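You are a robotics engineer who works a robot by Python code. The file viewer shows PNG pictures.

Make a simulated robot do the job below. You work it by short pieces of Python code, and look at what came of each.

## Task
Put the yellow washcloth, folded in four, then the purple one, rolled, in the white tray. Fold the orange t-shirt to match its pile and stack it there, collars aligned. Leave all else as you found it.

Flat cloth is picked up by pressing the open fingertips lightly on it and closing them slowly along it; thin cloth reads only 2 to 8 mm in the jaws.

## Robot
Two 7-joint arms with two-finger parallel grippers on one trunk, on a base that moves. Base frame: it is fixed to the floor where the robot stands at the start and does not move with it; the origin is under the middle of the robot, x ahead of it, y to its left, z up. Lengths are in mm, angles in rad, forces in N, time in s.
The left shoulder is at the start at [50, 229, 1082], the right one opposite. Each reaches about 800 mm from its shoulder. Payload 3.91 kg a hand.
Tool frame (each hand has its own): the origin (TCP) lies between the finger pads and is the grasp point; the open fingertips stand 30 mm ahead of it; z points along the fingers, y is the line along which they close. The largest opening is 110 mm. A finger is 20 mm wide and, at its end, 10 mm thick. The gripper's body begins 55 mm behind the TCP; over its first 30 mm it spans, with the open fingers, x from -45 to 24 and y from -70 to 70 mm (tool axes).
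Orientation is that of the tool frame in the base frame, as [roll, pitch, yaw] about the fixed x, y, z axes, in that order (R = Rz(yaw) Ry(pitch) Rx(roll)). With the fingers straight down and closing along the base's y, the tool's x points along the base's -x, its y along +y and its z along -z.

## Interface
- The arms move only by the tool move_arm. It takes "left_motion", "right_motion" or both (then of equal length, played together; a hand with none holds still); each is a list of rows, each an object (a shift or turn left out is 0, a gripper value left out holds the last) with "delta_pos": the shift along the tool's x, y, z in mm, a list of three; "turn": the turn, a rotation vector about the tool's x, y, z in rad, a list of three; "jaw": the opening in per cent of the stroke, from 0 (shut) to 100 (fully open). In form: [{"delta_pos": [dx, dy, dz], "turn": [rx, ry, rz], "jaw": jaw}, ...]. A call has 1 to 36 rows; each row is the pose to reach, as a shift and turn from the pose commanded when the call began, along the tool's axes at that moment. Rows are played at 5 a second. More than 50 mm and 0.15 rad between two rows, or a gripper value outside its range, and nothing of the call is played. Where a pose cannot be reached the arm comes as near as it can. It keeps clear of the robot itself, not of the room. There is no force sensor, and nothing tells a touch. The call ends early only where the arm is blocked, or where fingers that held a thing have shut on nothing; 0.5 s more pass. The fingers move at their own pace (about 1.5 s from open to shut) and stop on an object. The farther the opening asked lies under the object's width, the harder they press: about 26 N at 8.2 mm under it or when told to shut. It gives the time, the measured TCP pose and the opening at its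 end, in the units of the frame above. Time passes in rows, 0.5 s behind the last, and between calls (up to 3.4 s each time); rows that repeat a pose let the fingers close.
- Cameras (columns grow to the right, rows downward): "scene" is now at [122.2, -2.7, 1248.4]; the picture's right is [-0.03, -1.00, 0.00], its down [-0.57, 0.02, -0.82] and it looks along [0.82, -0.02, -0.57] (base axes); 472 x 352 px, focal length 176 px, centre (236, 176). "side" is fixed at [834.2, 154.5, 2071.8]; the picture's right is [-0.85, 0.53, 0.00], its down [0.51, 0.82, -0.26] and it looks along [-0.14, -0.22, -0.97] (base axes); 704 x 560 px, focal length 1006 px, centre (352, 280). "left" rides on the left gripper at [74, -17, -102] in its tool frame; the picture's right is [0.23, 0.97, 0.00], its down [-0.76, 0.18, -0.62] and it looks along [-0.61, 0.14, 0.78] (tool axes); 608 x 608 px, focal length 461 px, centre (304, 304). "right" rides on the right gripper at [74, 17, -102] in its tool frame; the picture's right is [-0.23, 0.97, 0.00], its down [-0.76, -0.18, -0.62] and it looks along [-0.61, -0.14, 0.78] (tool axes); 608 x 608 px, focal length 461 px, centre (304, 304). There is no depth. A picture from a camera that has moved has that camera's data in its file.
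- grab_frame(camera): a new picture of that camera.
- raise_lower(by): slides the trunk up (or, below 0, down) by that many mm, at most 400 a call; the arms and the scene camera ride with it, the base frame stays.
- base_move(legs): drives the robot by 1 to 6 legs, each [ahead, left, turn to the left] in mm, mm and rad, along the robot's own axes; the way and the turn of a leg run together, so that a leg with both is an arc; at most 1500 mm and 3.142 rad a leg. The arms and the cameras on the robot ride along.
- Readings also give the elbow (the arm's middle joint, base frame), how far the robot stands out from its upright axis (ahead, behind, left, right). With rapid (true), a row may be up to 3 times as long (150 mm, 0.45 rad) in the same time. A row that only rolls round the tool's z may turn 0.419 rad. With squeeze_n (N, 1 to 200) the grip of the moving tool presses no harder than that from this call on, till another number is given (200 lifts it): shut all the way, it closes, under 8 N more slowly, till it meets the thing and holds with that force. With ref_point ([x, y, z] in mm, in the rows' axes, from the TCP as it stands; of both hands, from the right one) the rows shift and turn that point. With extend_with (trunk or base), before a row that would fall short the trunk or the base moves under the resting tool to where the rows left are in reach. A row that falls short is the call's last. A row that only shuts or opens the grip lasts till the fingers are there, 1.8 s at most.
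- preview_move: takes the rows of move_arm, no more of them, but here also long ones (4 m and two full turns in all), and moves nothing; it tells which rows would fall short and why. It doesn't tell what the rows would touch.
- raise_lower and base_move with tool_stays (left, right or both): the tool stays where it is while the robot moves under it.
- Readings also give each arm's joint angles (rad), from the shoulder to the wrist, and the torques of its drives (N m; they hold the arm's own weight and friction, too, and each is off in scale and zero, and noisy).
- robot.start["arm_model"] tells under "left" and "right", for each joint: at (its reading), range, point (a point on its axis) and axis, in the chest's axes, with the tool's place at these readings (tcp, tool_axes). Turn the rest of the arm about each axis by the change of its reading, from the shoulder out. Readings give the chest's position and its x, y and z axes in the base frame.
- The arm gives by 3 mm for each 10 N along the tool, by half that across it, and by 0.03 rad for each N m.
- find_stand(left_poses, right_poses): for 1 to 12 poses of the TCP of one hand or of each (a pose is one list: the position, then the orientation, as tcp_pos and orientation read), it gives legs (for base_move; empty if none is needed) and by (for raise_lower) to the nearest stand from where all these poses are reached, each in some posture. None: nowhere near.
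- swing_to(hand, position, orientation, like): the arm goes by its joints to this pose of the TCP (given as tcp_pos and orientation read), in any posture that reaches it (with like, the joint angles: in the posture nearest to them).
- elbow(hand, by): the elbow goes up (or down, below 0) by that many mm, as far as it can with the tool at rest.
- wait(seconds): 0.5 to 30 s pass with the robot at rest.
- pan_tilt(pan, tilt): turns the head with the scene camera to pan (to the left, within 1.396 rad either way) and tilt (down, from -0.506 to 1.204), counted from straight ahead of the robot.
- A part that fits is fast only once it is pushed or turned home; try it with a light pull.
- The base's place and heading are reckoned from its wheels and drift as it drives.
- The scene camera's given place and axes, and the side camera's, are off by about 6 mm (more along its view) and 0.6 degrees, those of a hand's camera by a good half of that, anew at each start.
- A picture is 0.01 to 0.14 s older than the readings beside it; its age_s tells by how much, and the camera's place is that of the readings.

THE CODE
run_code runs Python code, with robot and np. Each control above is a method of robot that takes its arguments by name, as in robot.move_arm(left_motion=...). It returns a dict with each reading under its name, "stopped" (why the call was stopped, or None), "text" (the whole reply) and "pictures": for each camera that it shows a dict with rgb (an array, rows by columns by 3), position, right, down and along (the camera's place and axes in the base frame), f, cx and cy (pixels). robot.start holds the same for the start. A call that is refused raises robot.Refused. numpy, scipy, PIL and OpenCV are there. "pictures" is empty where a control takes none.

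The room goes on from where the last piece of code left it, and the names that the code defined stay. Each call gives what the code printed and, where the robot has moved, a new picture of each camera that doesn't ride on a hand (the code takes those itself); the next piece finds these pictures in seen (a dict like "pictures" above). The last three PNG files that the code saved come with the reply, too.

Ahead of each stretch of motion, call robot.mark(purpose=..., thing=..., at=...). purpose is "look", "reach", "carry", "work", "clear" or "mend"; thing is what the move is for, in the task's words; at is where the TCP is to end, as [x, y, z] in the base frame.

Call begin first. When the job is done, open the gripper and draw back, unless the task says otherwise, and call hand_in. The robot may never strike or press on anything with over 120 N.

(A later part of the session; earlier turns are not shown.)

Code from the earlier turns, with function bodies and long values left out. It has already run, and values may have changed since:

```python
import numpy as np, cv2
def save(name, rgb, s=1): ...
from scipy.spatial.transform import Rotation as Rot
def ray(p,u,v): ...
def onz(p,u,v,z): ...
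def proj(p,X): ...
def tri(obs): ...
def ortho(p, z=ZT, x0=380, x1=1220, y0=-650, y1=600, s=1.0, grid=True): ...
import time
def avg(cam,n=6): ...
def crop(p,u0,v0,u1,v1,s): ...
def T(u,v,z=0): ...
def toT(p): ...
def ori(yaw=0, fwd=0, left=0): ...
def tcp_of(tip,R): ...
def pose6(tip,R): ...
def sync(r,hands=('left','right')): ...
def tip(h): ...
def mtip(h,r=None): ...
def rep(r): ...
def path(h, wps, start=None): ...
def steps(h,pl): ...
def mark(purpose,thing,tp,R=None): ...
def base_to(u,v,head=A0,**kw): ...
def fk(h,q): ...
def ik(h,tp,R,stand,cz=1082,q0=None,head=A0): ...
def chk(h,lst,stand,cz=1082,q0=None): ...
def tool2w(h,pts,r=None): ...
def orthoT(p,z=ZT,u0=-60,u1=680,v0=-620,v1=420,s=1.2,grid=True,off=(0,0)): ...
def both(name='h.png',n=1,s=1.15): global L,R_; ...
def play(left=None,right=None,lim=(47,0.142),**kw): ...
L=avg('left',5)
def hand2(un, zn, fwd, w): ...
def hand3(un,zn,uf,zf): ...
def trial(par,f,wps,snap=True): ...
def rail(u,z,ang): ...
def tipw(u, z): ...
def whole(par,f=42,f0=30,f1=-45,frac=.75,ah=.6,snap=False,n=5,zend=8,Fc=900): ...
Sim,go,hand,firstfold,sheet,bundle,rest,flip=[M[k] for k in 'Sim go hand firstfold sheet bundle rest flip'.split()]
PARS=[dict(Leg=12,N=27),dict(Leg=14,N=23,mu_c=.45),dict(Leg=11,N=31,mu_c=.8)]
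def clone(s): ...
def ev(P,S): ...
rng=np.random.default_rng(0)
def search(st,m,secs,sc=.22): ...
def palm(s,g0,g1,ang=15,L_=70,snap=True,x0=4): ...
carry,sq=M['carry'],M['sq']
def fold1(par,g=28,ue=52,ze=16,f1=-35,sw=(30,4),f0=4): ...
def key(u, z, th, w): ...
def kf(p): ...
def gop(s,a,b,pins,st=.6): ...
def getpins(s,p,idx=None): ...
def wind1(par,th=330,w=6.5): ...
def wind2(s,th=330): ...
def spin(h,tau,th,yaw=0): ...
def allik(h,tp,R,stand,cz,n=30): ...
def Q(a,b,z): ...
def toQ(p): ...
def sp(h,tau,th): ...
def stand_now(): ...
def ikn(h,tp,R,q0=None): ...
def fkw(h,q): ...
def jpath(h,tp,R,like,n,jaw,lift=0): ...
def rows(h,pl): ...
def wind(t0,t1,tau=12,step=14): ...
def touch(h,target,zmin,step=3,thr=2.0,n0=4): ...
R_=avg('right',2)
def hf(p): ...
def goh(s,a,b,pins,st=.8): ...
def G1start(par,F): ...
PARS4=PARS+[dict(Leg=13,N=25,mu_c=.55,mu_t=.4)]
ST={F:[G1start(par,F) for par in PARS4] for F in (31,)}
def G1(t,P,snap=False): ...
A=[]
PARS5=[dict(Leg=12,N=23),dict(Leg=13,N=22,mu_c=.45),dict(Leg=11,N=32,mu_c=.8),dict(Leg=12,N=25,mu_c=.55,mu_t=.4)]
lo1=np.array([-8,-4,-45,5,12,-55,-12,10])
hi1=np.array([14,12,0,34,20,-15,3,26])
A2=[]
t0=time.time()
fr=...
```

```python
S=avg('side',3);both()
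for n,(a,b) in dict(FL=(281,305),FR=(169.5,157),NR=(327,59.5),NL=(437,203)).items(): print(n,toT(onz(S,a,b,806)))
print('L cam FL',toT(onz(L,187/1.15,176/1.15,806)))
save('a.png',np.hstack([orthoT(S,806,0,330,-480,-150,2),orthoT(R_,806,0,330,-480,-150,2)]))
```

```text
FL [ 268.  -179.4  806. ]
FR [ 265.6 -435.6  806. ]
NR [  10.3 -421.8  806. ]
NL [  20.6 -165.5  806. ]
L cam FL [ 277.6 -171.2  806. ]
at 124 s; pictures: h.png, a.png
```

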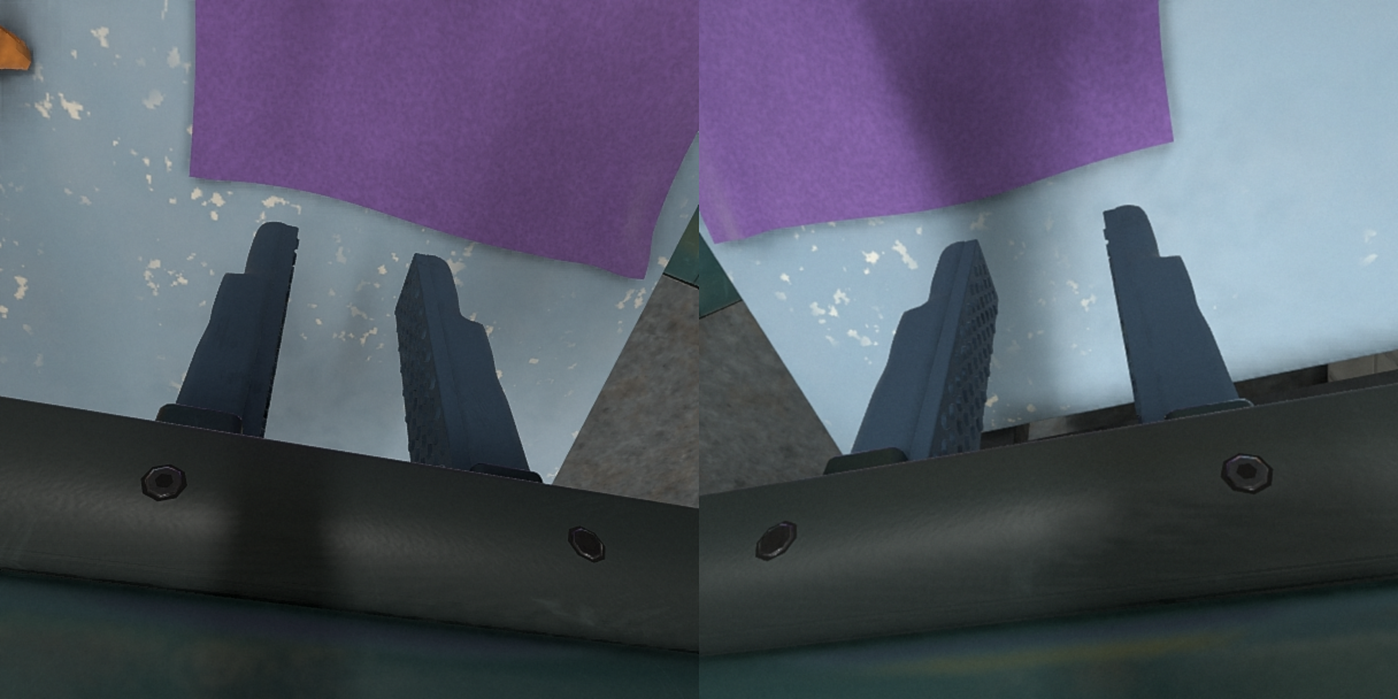

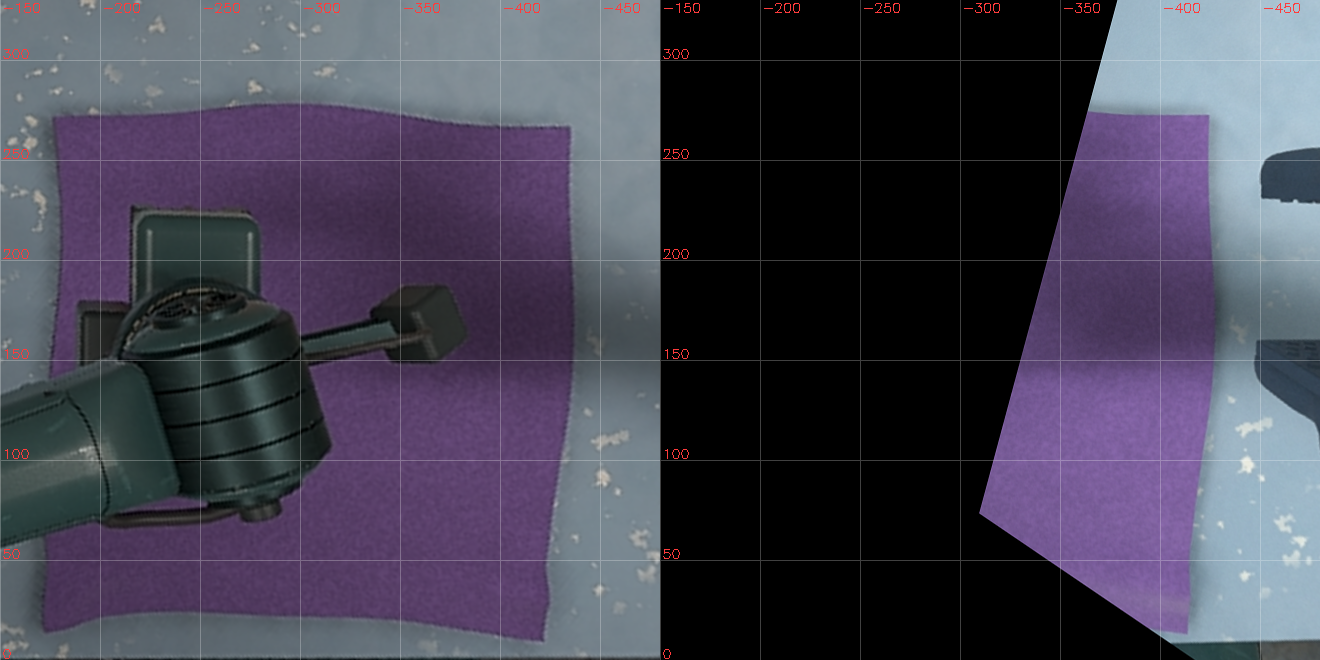

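```python
YW=-1.6;TL=7
def oL(f=0,yaw=None): return Rot.from_euler('z',np.radians(YW if yaw is None else yaw))*ori(90,f,-TL)
def oR(f=0,yaw=None): return Rot.from_euler('z',np.radians(YW if yaw is None else yaw))*ori(-90,f,TL)
mark('reach','purple washcloth',T(239,-208,805))
pl=path('left',[(5,T(238,-207,830),oL(),28),(2,T(239,-208,810)),(2,T(239,-208,804.5))])
pr=path('right',[(5,T(233,-389,828),oR(),28),(2,T(234,-388,807)),(2,T(234,-388,801.5))])
r=play(pl,pr,preview=True)
if 'every row' in r['text']: r=play(pl,pr);both()
```

```text
{'left': (np.float64(35.1), 0.013), 'right': (np.float64(34.3), 0.004)} 9
every row is in reach
t 125.7 stopped None base [324.4, -336.8, 0.043] chest z 1146.0
  left tip(T) [ 239.5 -207.5  808.1] err [0.5 0.6 3.6] open 27.5 q [1.513, 0.733, -1.895, 1.911, -1.7, 1.129, -0.337] tq [8.87, -0.27, 2.23, -0.39, -0.28, -0.49, -0.08]
  right tip(T) [ 234.2 -389.   801.5] err [ 0.3 -1.   0. ] open 28.6 q [1.318, 0.468, -1.665, 1.756, -1.798, 1.299, -0.286] tq [11.67, -0.28, 5.17, 1.22, 0.0, -0.08, -0.01]
at 126 s; pictures: scene, side, h.png
```

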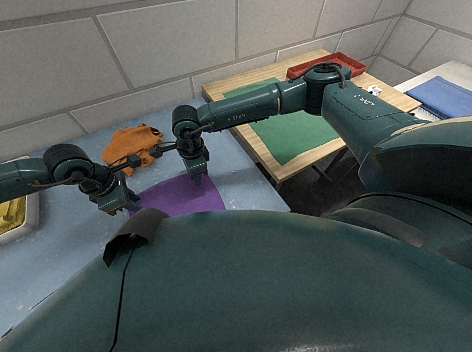

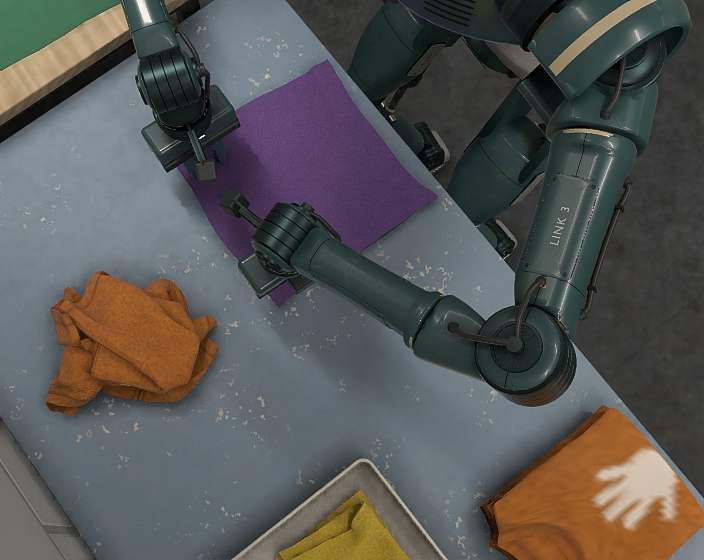

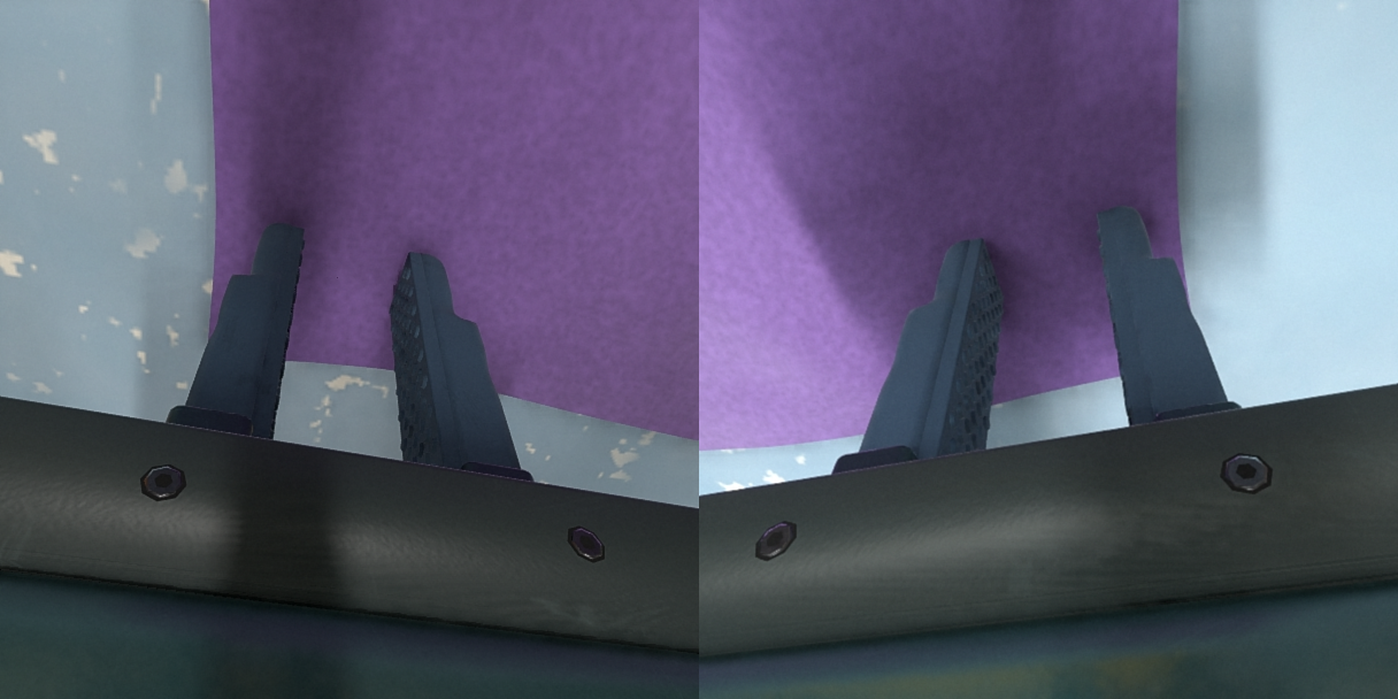

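```python
pl=path('left',[(1,T(239,-208,805)),(7,T(238.5,-208,805.5),None,3),(2,None,None,0)])
pr=path('right',[(1,T(234,-388,798.5)),(7,T(233.5,-388,798.5),None,3),(2,None,None,0)])
r=play(pl,pr);both()
```

```text
t 128.7 stopped None base [324.4, -336.8, 0.043] chest z 1144.5
  left tip(T) [ 239.4 -208.8  808.3] err [ 0.9 -0.7  2.8] open 4.2 q [1.534, 0.731, -1.918, 1.916, -1.689, 1.114, -0.337] tq [9.67, 1.5, 2.19, -0.65, -0.13, 0.19, -0.1]
  right tip(T) [ 233.6 -388.3  801.3] err [ 0.1 -0.3  2.8] open 3.7 q [1.339, 0.469, -1.688, 1.765, -1.785, 1.276, -0.283] tq [9.88, 0.17, 3.2, 0.66, -0.02, 0.26, 0.0]
at 129 s; pictures: scene, side, h.png
```

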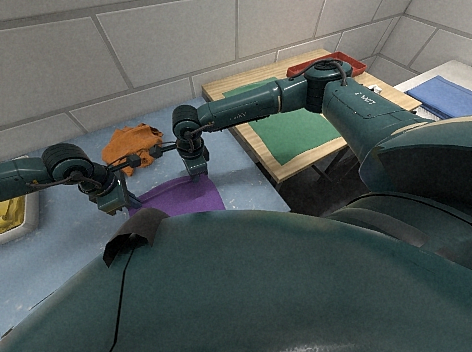

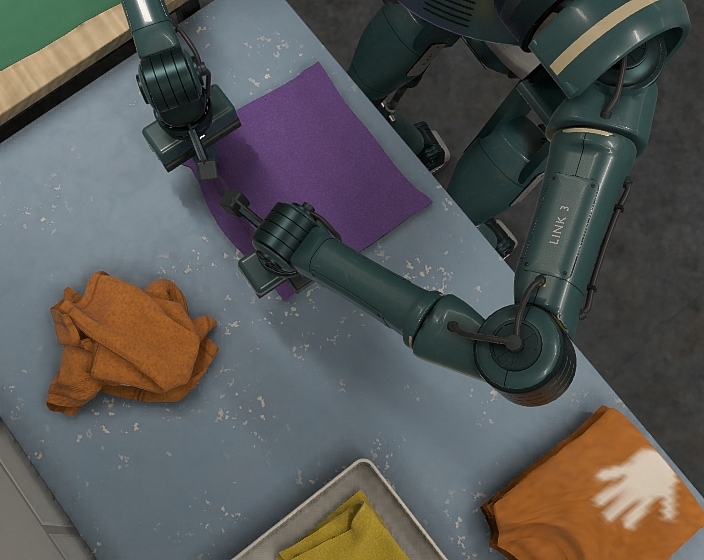

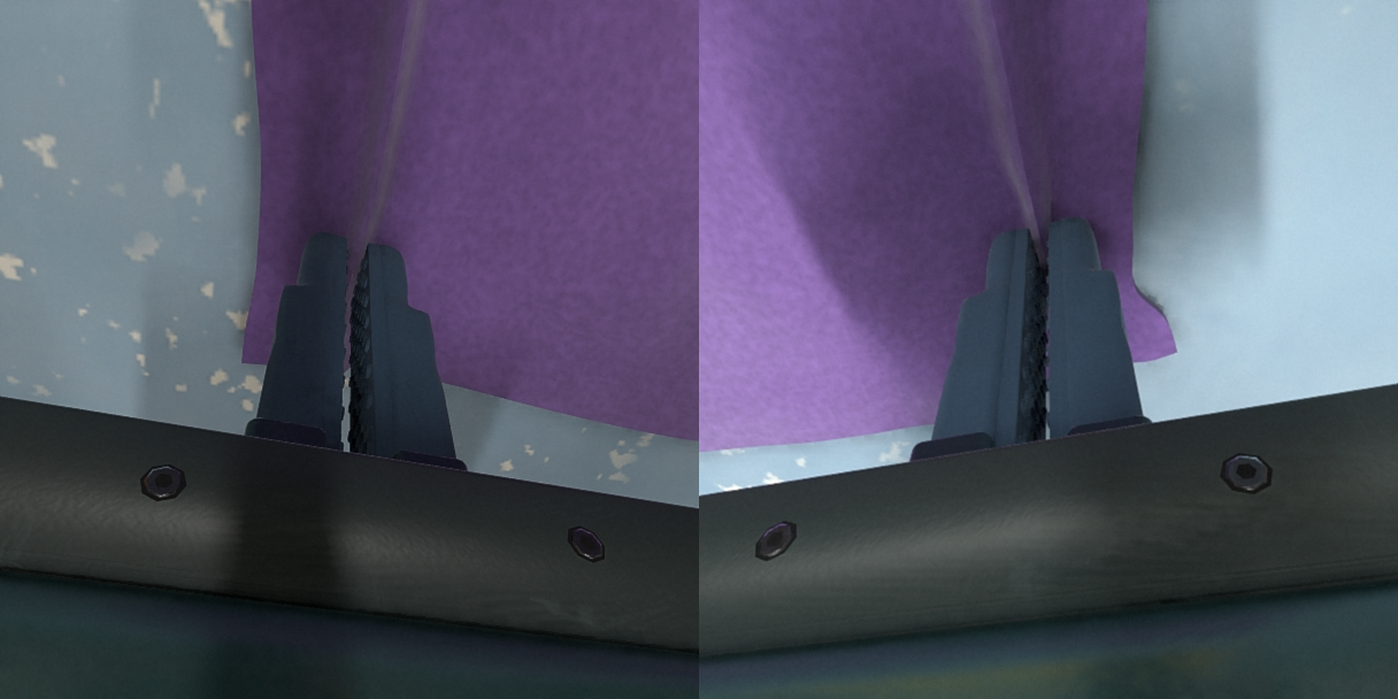

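```python
mark('work','purple washcloth',T(205,-208,822),oL(-45))
def two(wps,dz=-6.5,du=-5,vl=-208,vr=-388):
    # wps: (rows,u,z,fwd,jaw) for the left hand; the right mirrors it
    pl=path('left',[(n,T(u,vl,z),oL(f),j) for n,u,z,f,j in wps]);pr=path('right',[(n,T(u+du,vr,z+dz),oR(f),j) for n,u,z,f,j in wps]);return pl,pr
pl,pr=two([(3,243,850,0,None),(8,345,1025,0,None),(2,362,1028,0,None),(3,345,1003,0,None),(9,195,862,-15,None),(2,188,848,-22,None)])
r=play(pl,pr,preview=True)
if 'every row' in r['text']:
    r=play(pl,pr);both(n=2);S=avg('side',2);save('a.png',orthoT(S,806,100,420,-480,-130,2.5))
```

```text
{'left': (np.float64(32.4), 0.061), 'right': (np.float64(32.3), 0.061)} 27
every row is in reach
t 134.6 stopped None base [324.4, -336.8, 0.043] chest z 1145.8
  left tip(T) [ 188.1 -208.1  847.4] err [ 0.1 -0.1 -0.6] open 4.1 q [1.525, 0.709, -1.82, 1.817, -1.269, 1.367, -0.483] tq [13.33, 1.42, 4.46, 0.23, 0.17, 0.18, -0.04]
  right tip(T) [ 183.  -388.5  840.9] err [ 0.1 -0.5 -0.6] open 3.5 q [1.321, 0.447, -1.574, 1.662, -1.401, 1.513, -0.379] tq [12.78, 0.24, 6.23, 0.87, 0.49, 0.48, -0.06]
at 135 s; pictures: scene, side, h.png, a.png
```

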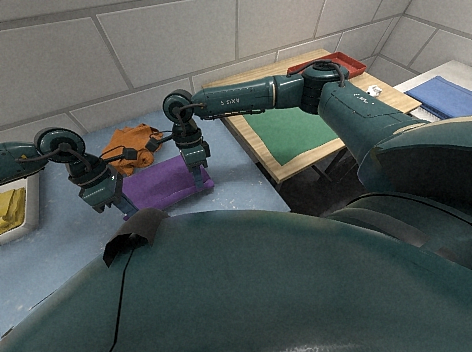

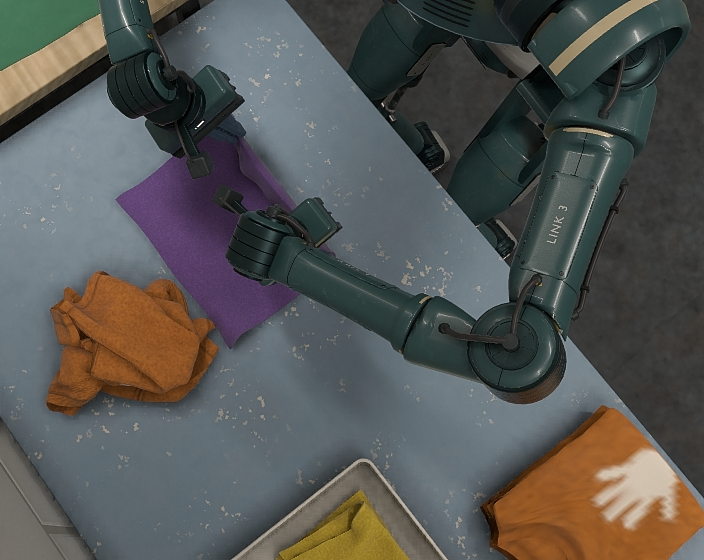

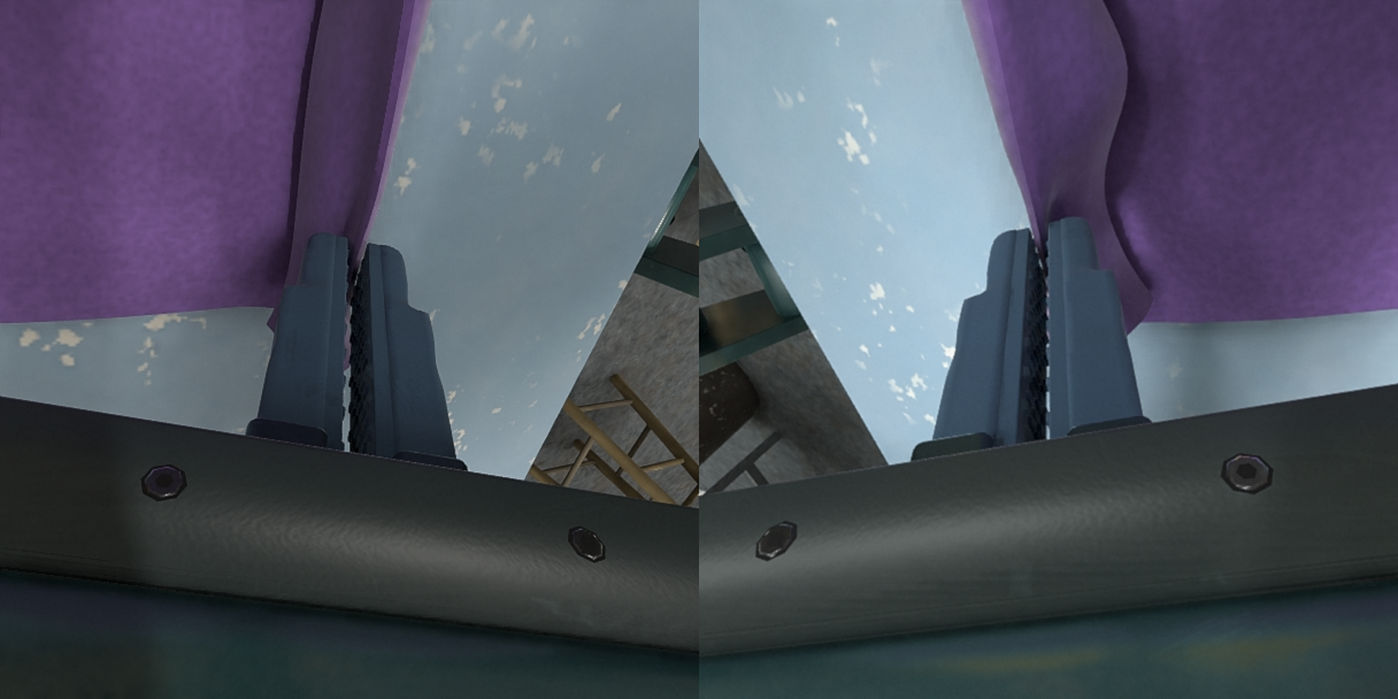

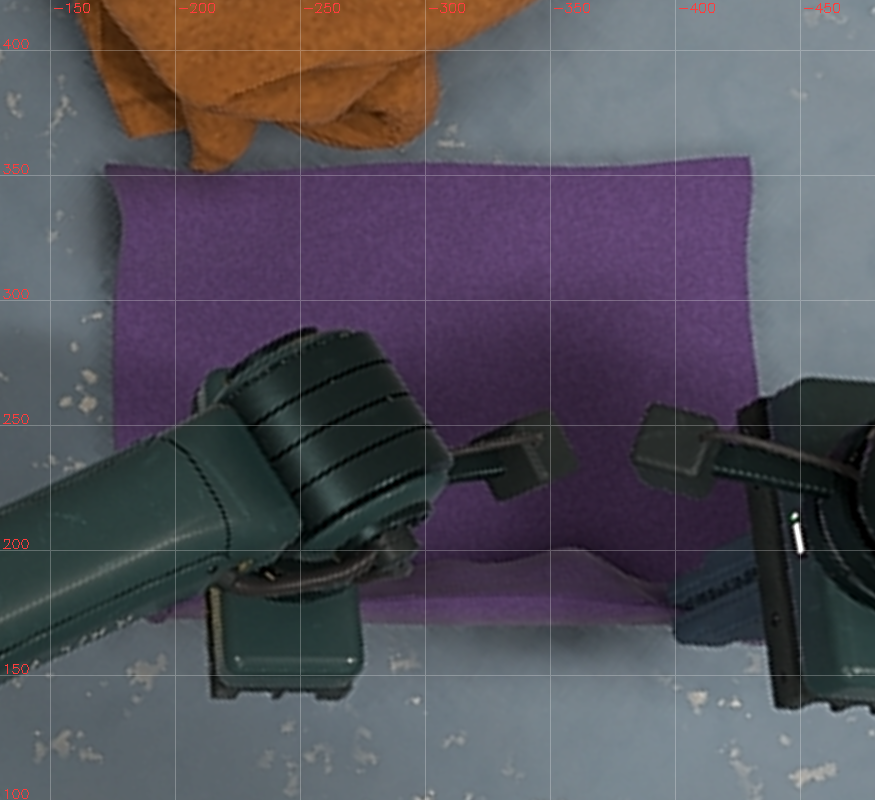

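```python
pl,pr=two([(5,196,843,-52,None)],du=-3)
r=play(pl,pr);both(n=2);S=avg('side',3);save('a.png',orthoT(S,806,100,420,-480,-130,2.5))
```

```text
t 136.3 stopped None base [324.4, -336.8, 0.043] chest z 1145.9
  left tip(T) [ 196.3 -208.2  841.8] err [ 0.4 -0.2 -1.2] open 4.0 q [1.379, 0.473, -1.819, 1.239, -0.895, 1.754, -0.75] tq [15.88, 1.2, 4.37, 0.28, 0.5, 0.44, -0.03]
  right tip(T) [ 192.6 -388.1  836.2] err [-0.4 -0.1 -0.3] open 3.4 q [1.227, 0.204, -1.559, 1.028, -1.084, 1.876, -0.661] tq [15.33, 0.1, 4.95, 1.48, 0.59, 0.54, -0.01]
at 136 s; pictures: scene, side, h.png, a.png
```

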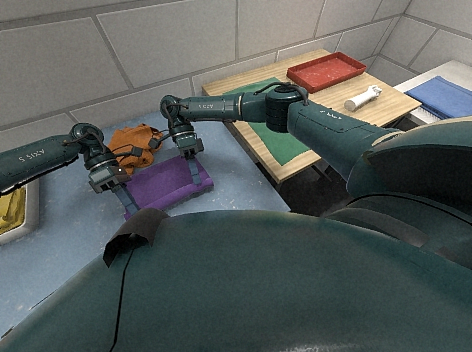

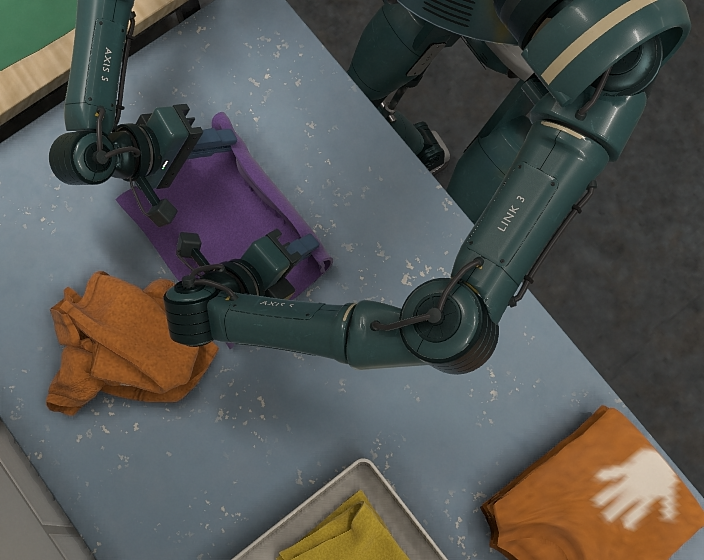

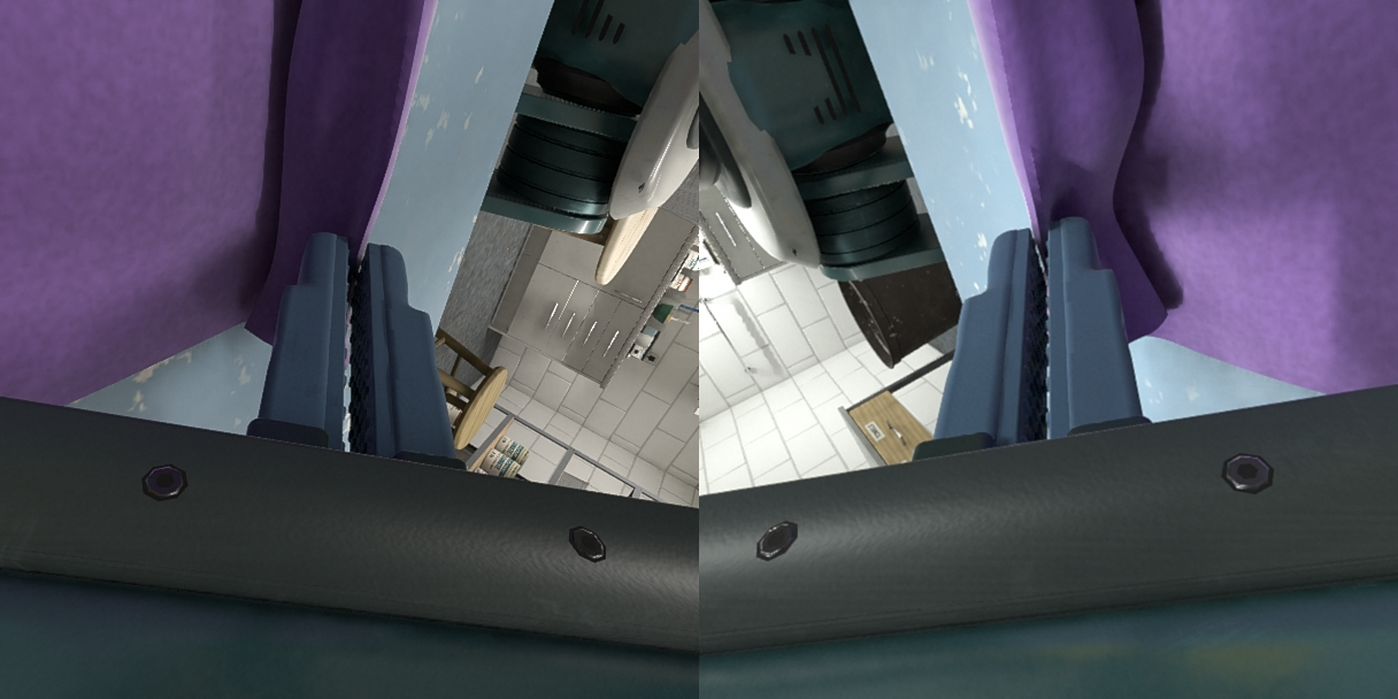

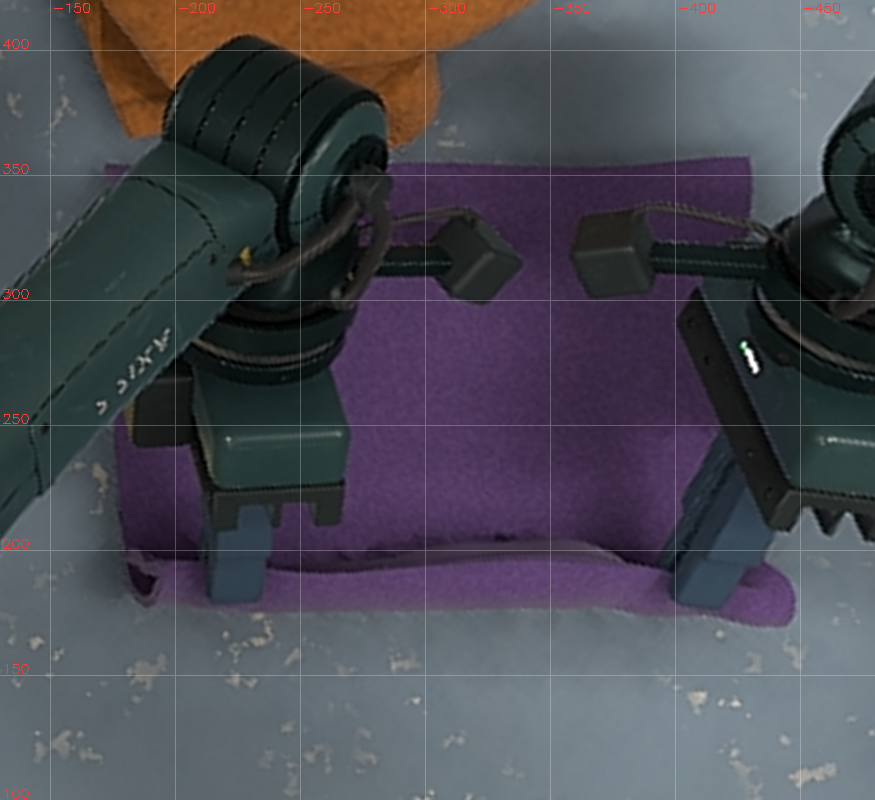

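```python
pl,pr=two([(2,201,835,-52,None),(3,211,823,-52,None)],du=-2)
r=play(pl,pr);both(n=2);S=avg('side',3);save('a.png',orthoT(S,815,120,280,-470,-150,4))
```

```text
t 137.8 stopped None base [324.4, -336.8, 0.043] chest z 1146.0
  left tip(T) [ 211.4 -207.7  822.3] err [ 0.4  0.3 -0.7] open 4.0 q [1.34, 0.41, -1.824, 1.094, -0.913, 1.784, -0.824] tq [14.67, 0.44, 3.73, -0.6, 0.26, 0.49, -0.16]
  right tip(T) [ 208.6 -389.1  815.9] err [-0.3 -1.1 -0.6] open 3.4 q [1.208, 0.124, -1.576, 0.841, -1.115, 1.904, -0.775] tq [15.74, -0.29, 4.25, 1.27, 0.48, 0.62, -0.01]
at 138 s; pictures: scene, side, h.png, a.png
```

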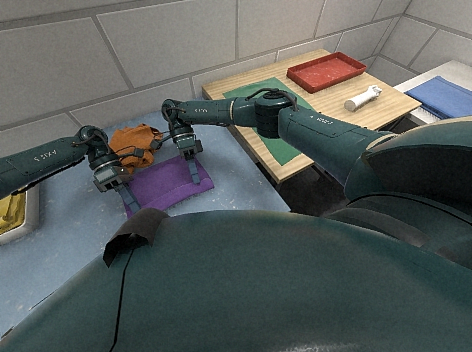

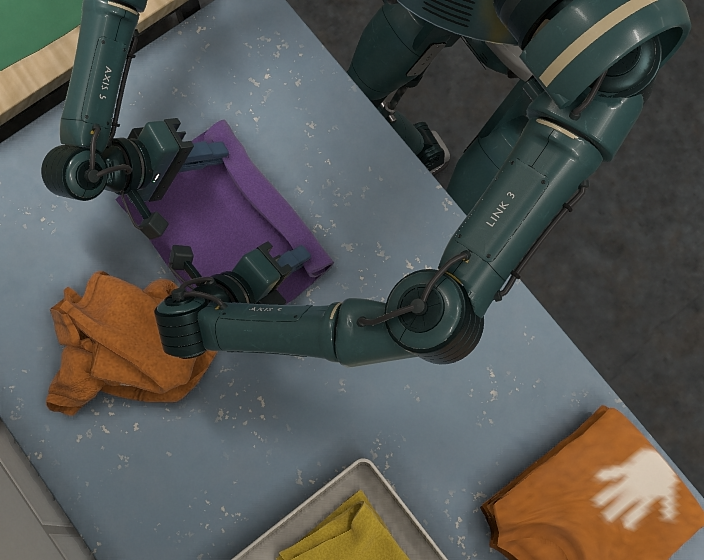

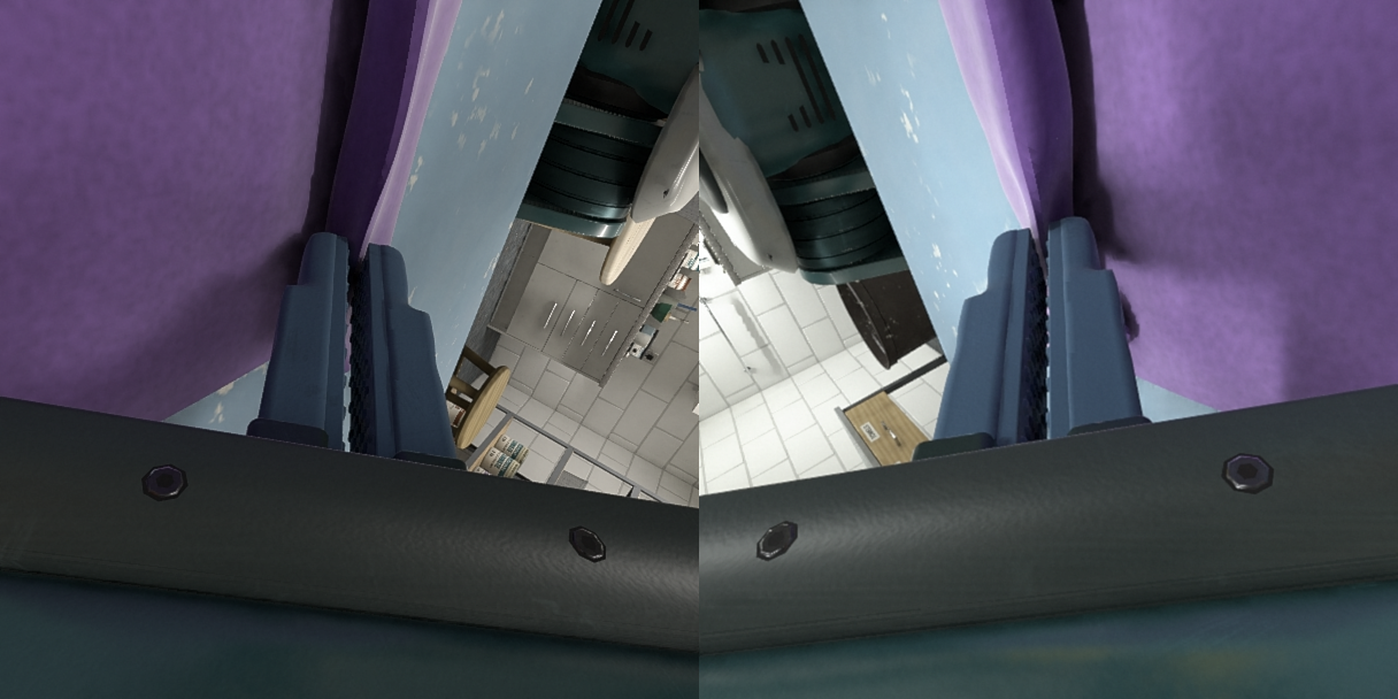

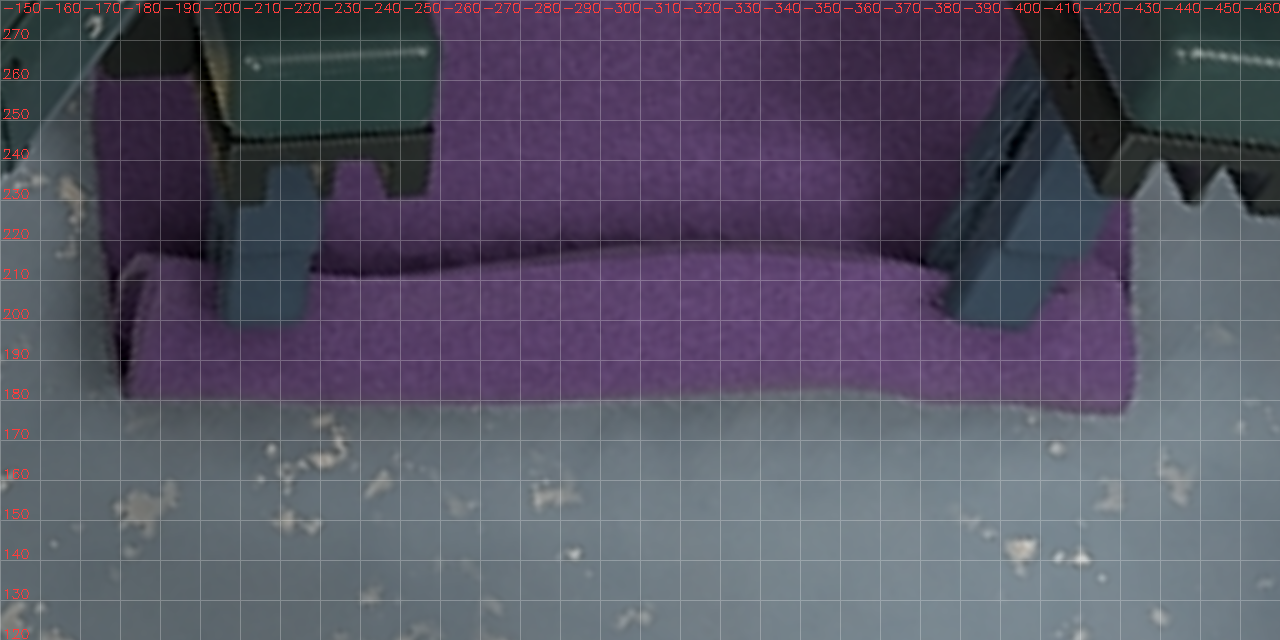

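```python
mark('clear','purple washcloth',T(300,-208,880),oL(-10))
pl,pr=two([(1,211,821.5,-52,None),(3,207,827,-52,22),(3,232,848,-48,26),(5,300,885,-10,28)],du=-2)
r=play(pl,pr);both(n=2);S=avg('side',3);save('a.png',orthoT(S,815,120,400,-470,-150,4))
```

```text
t 140.8 stopped None base [324.4, -336.8, 0.043] chest z 1145.3
  left tip(T) [ 300.9 -207.3  884. ] err [ 0.8  0.8 -1. ] open 27.9 q [1.632, 0.613, -1.806, 1.546, -1.302, 1.379, -0.646] tq [15.0, 0.48, 5.52, -0.78, 0.26, -0.03, -0.11]
  right tip(T) [ 297.8 -388.3  877.7] err [-0.1 -0.3 -0.8] open 27.6 q [1.468, 0.333, -1.585, 1.363, -1.443, 1.499, -0.576] tq [15.97, 0.36, 6.49, 0.47, 0.14, -0.07, 0.01]
at 141 s; pictures: scene, side, h.png, a.png
```

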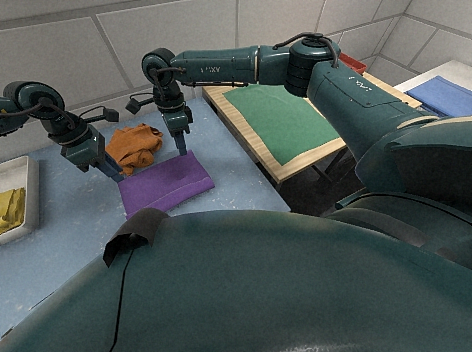

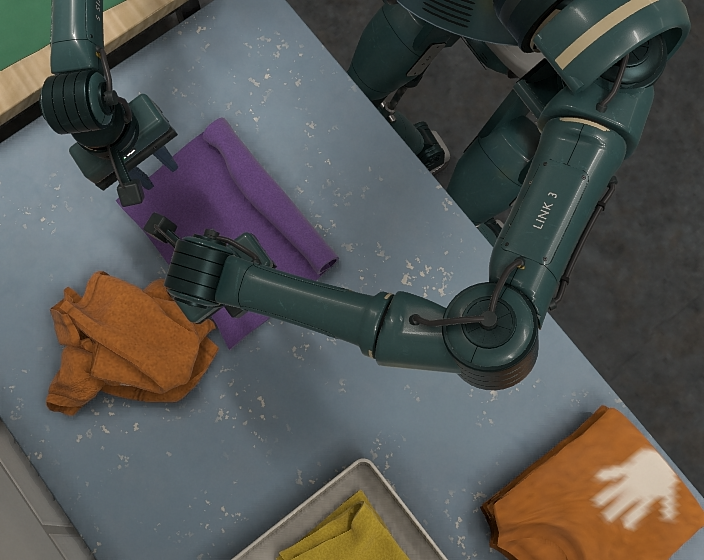

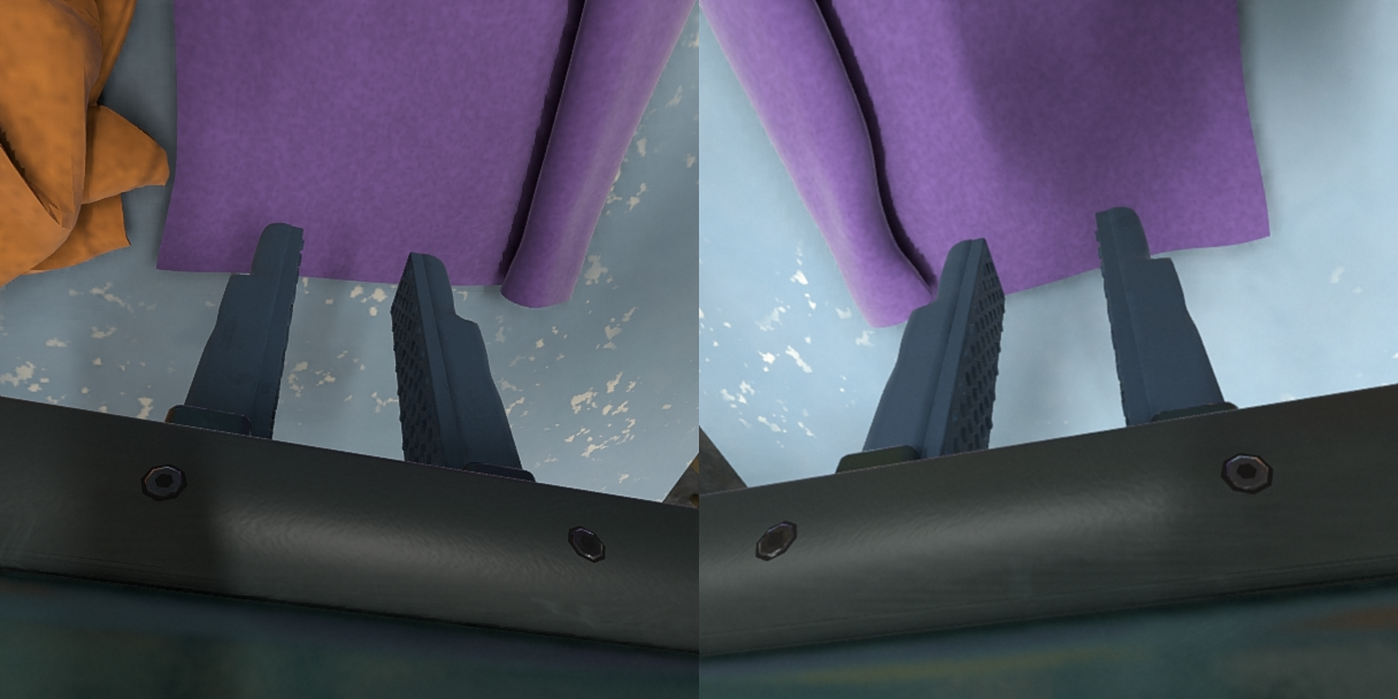

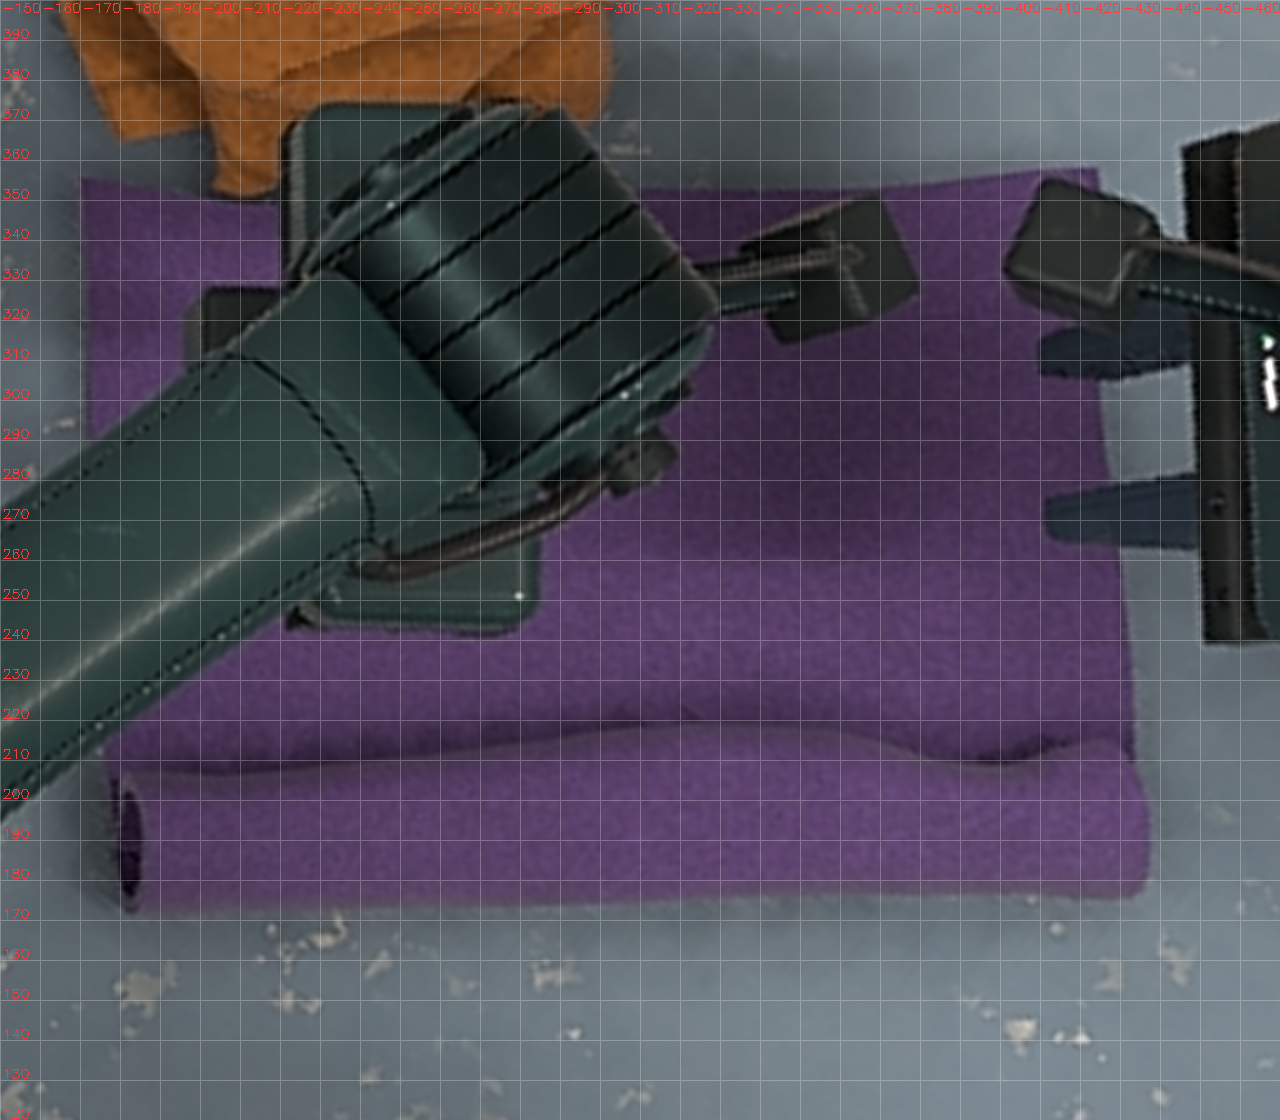

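```python
def G2(s,extra=0):
    a,b,h=bundle(s);N=s.N;e=s.x[-1].copy();Lr=e[0]-(b-8)
    end=np.array([b-8-(Lr-32)+2+extra,4.]);c=(e[0]+end[0])/2;R=(e[0]-end[0])/2
    for t in np.linspace(0,np.pi,420): s.step(pin=[(N-1,np.array([c+R*np.cos(t),1.5+2.5*t/np.pi+.72*R*np.sin(t)]))])
    rest(s)
def core(s):
    P=s.W@s.x;m=P[:,1]>9;return P[m,0].min()-1.5,P[:,0].max()+1.5,P[:,1].max()+1.5
def snapc(s,t=''):
    x=s.x.copy();a,b,h=core(s);sc=2.2;im=np.full((150,330,3),255,np.uint8);x0=b-100;z0=max(0,h-58)
    f=lambda p:(int((p[0]-x0)*sc),int(140-(p[1]-z0)*sc));cv2.line(im,f((x0,0)),f((x0+200,0)),(0,0,0),1)
    for c in s.caps: cv2.line(im,f(c[:2]),f(c[2:4]),(60,110,160),int(2*c[4]*sc))
    for i in range(s.N-1): cv2.line(im,f(x[i]),f(x[i+1]),(255,0,0) if i==0 else ((0,160,0) if i==s.N-2 else (130,40,160)),4)
    cv2.putText(im,'%s W%.0f h%.0f n%.2f'%(t,b-a,h,s.turns()),(3,12),0,.4,(0,0,0),1);cv2.rectangle(im,(0,0),(329,149),(150,150,150));s.frames.append(im)
S2=[]
for s0 in A2[0][2]:
    s=clone(s0);G2(s);S2.append(s)
def G3(s0,f0=0,f1=0,wmin=16,zl=22):
    s=clone(s0);snapc(s,'wrapped');a,b,h=core(s);r=np.radians(f0);w=(b-a+8)/np.cos(r);zc=4+abs(np.sin(r))*(w/2+5)
    p=go(s,((a+b)/2-2,zc+h,f0,w),((a+b)/2-2,zc,f0,w),st=.8)
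    while p[3]>wmin and sq(s,f0)<900:
        p=p+[0,-.35*abs(np.sin(r)),0,-.7];s.step(hand(*p))
    snapc(s,'grip %.0f'%p[3]);c,Mx=hf(p);q=(s.x-c)@Mx.T;idx=np.where((np.abs(q[:,0])<p[3]/2+1)&(q[:,1]>2))[0];pins=[(j,q[j]) for j in idx]
    p=goh(s,p,(p[0],105,f1,p[3]),pins,1.2);u=p[0]
    p=goh(s,p,(u-8,80,f1,p[3]),pins,1.2)
    p=goh(s,p,(u-80,zl*abs(np.sin(np.radians(f1)))+9,f1,p[3]),pins,1.);snapc(s,'landed')
    r=np.radians(-f1);p=go(s,p,p+[-12*np.cos(r)*np.sin(r),14*abs(np.sin(r)),0,28],st=.7);p=go(s,p,p+[30*np.sin(r),30*np.cos(r),0,0],st=1.);rest(s);snapc(s,'rest');return s
fr=[]
for s0 in S2[:3]:
    fr+=G3(s0,0,0).frames+G3(s0,0,-40).frames
save('a.png',sheet(fr))
```

```text
at 141 s; pictures: a.png
```

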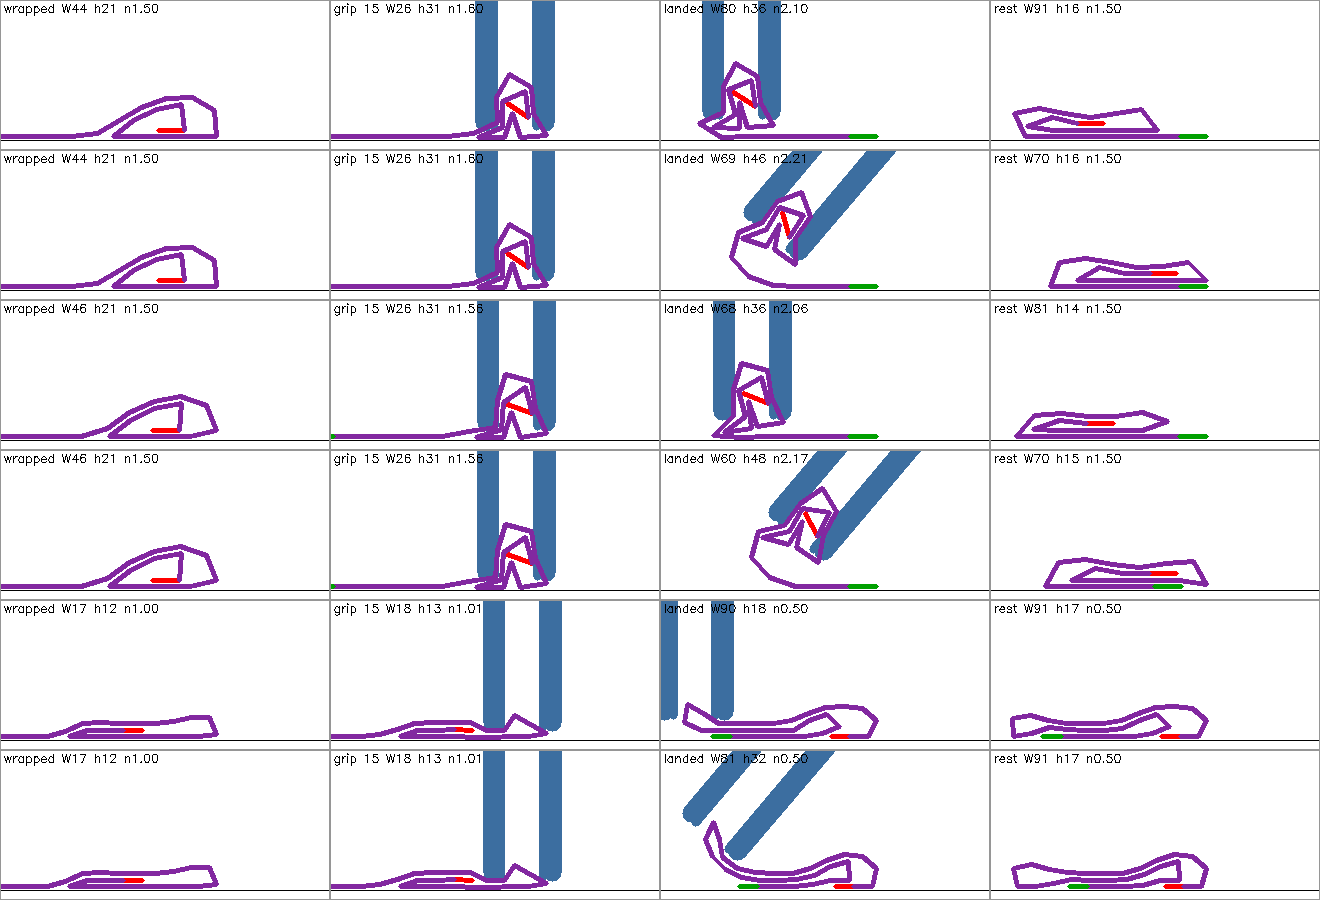

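```python
def G2(s,extra=0,hh=.72):
    a,b,h=bundle(s);N=s.N;e=s.x[-1].copy();Lr=e[0]-(b-8)
    end=np.array([b-8-(Lr-32)+2+extra,4.]);c=(e[0]+end[0])/2;R=(e[0]-end[0])/2
    for t in np.linspace(0,np.pi,380): s.step(pin=[(N-1,np.array([c+R*np.cos(t),1.5+2.5*t/np.pi+hh*R*np.sin(t)]))])
    rest(s)
fr=[];SW={}
for ex,hh in ((0,.55),(8,.55),(16,.55)):
    SW[ex]=[]
    for s0 in A2[0][2]:
        s=clone(s0);G2(s,ex,hh);snapc(s,'ex%d'%ex);fr+=s.frames;SW[ex].append(s)
def rear(s):
    P=s.W@s.x;m=s.sa*s.l<150;return P[m,0].min()-1.5,P[:,0].max()+1.5,P[:,1].max()+1.5
def G3(s0,P,snap=True,no=0):
    f0,d,f1,ze,fw=P
    s=clone(s0);a,b,h=rear(s);a+=no;r=np.radians(f0);y=np.array([np.cos(r),np.sin(r)]);w=(d+6)/y[0];zn=3+4*y[1]
    p=go(s,(a-6+w/2*y[0],zn+h+w/2*y[1],f0,w),(a-6+w/2*y[0],zn+w/2*y[1],f0,w),st=.8)
    while p[3]>10 and sq(s,f0)<700:
        p=p+[0,-.35*y[1],0,-.7];s.step(hand(*p))
    if snap:snapc(s,'grip %.0f'%p[3])
    c,Mx=hf(p);q=(s.x-c)@Mx.T;idx=np.where((np.abs(q[:,0])<p[3]/2+1.5)&(q[:,1]>-2))[0];pins=[(j,q[j]) for j in idx]
    u=p[0];Lt=u-s.x[-1,0];p=goh(s,p,(u,Lt+22,f0/2,p[3]),pins,1.2)
    p=goh(s,p,(u-10,Lt+8,f0/2,p[3]),pins,1.2)
    if snap:snapc(s,'hang')
    p=goh(s,p,(u-Lt-5,ze+fw,f1 if fw==0 else 0,p[3]),pins,1.)
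    if fw: p=goh(s,p,(p[0]+fw*1.3,ze,f1,p[3]),pins,1.)
    if snap:snapc(s,'landed')
    r=np.radians(-f1);p=go(s,p,p+[-10*np.cos(r)*np.sin(r),12*abs(np.sin(r)),0,24],st=.7);p=go(s,p,p+[30*np.sin(r),30*np.cos(r),0,0],st=1.);rest(s)
    if snap:snapc(s,'rest')
    return s
save('a.png',sheet(fr));fr=[]
for s0 in SW[8][:2]+SW[8][3:]:
    fr+=G3(s0,(20,24,20,16,0)).frames+G3(s0,(20,24,-45,24,22)).frames
save('b.png',sheet(fr))
```

```text
at 141 s; pictures: a.png, b.png
```

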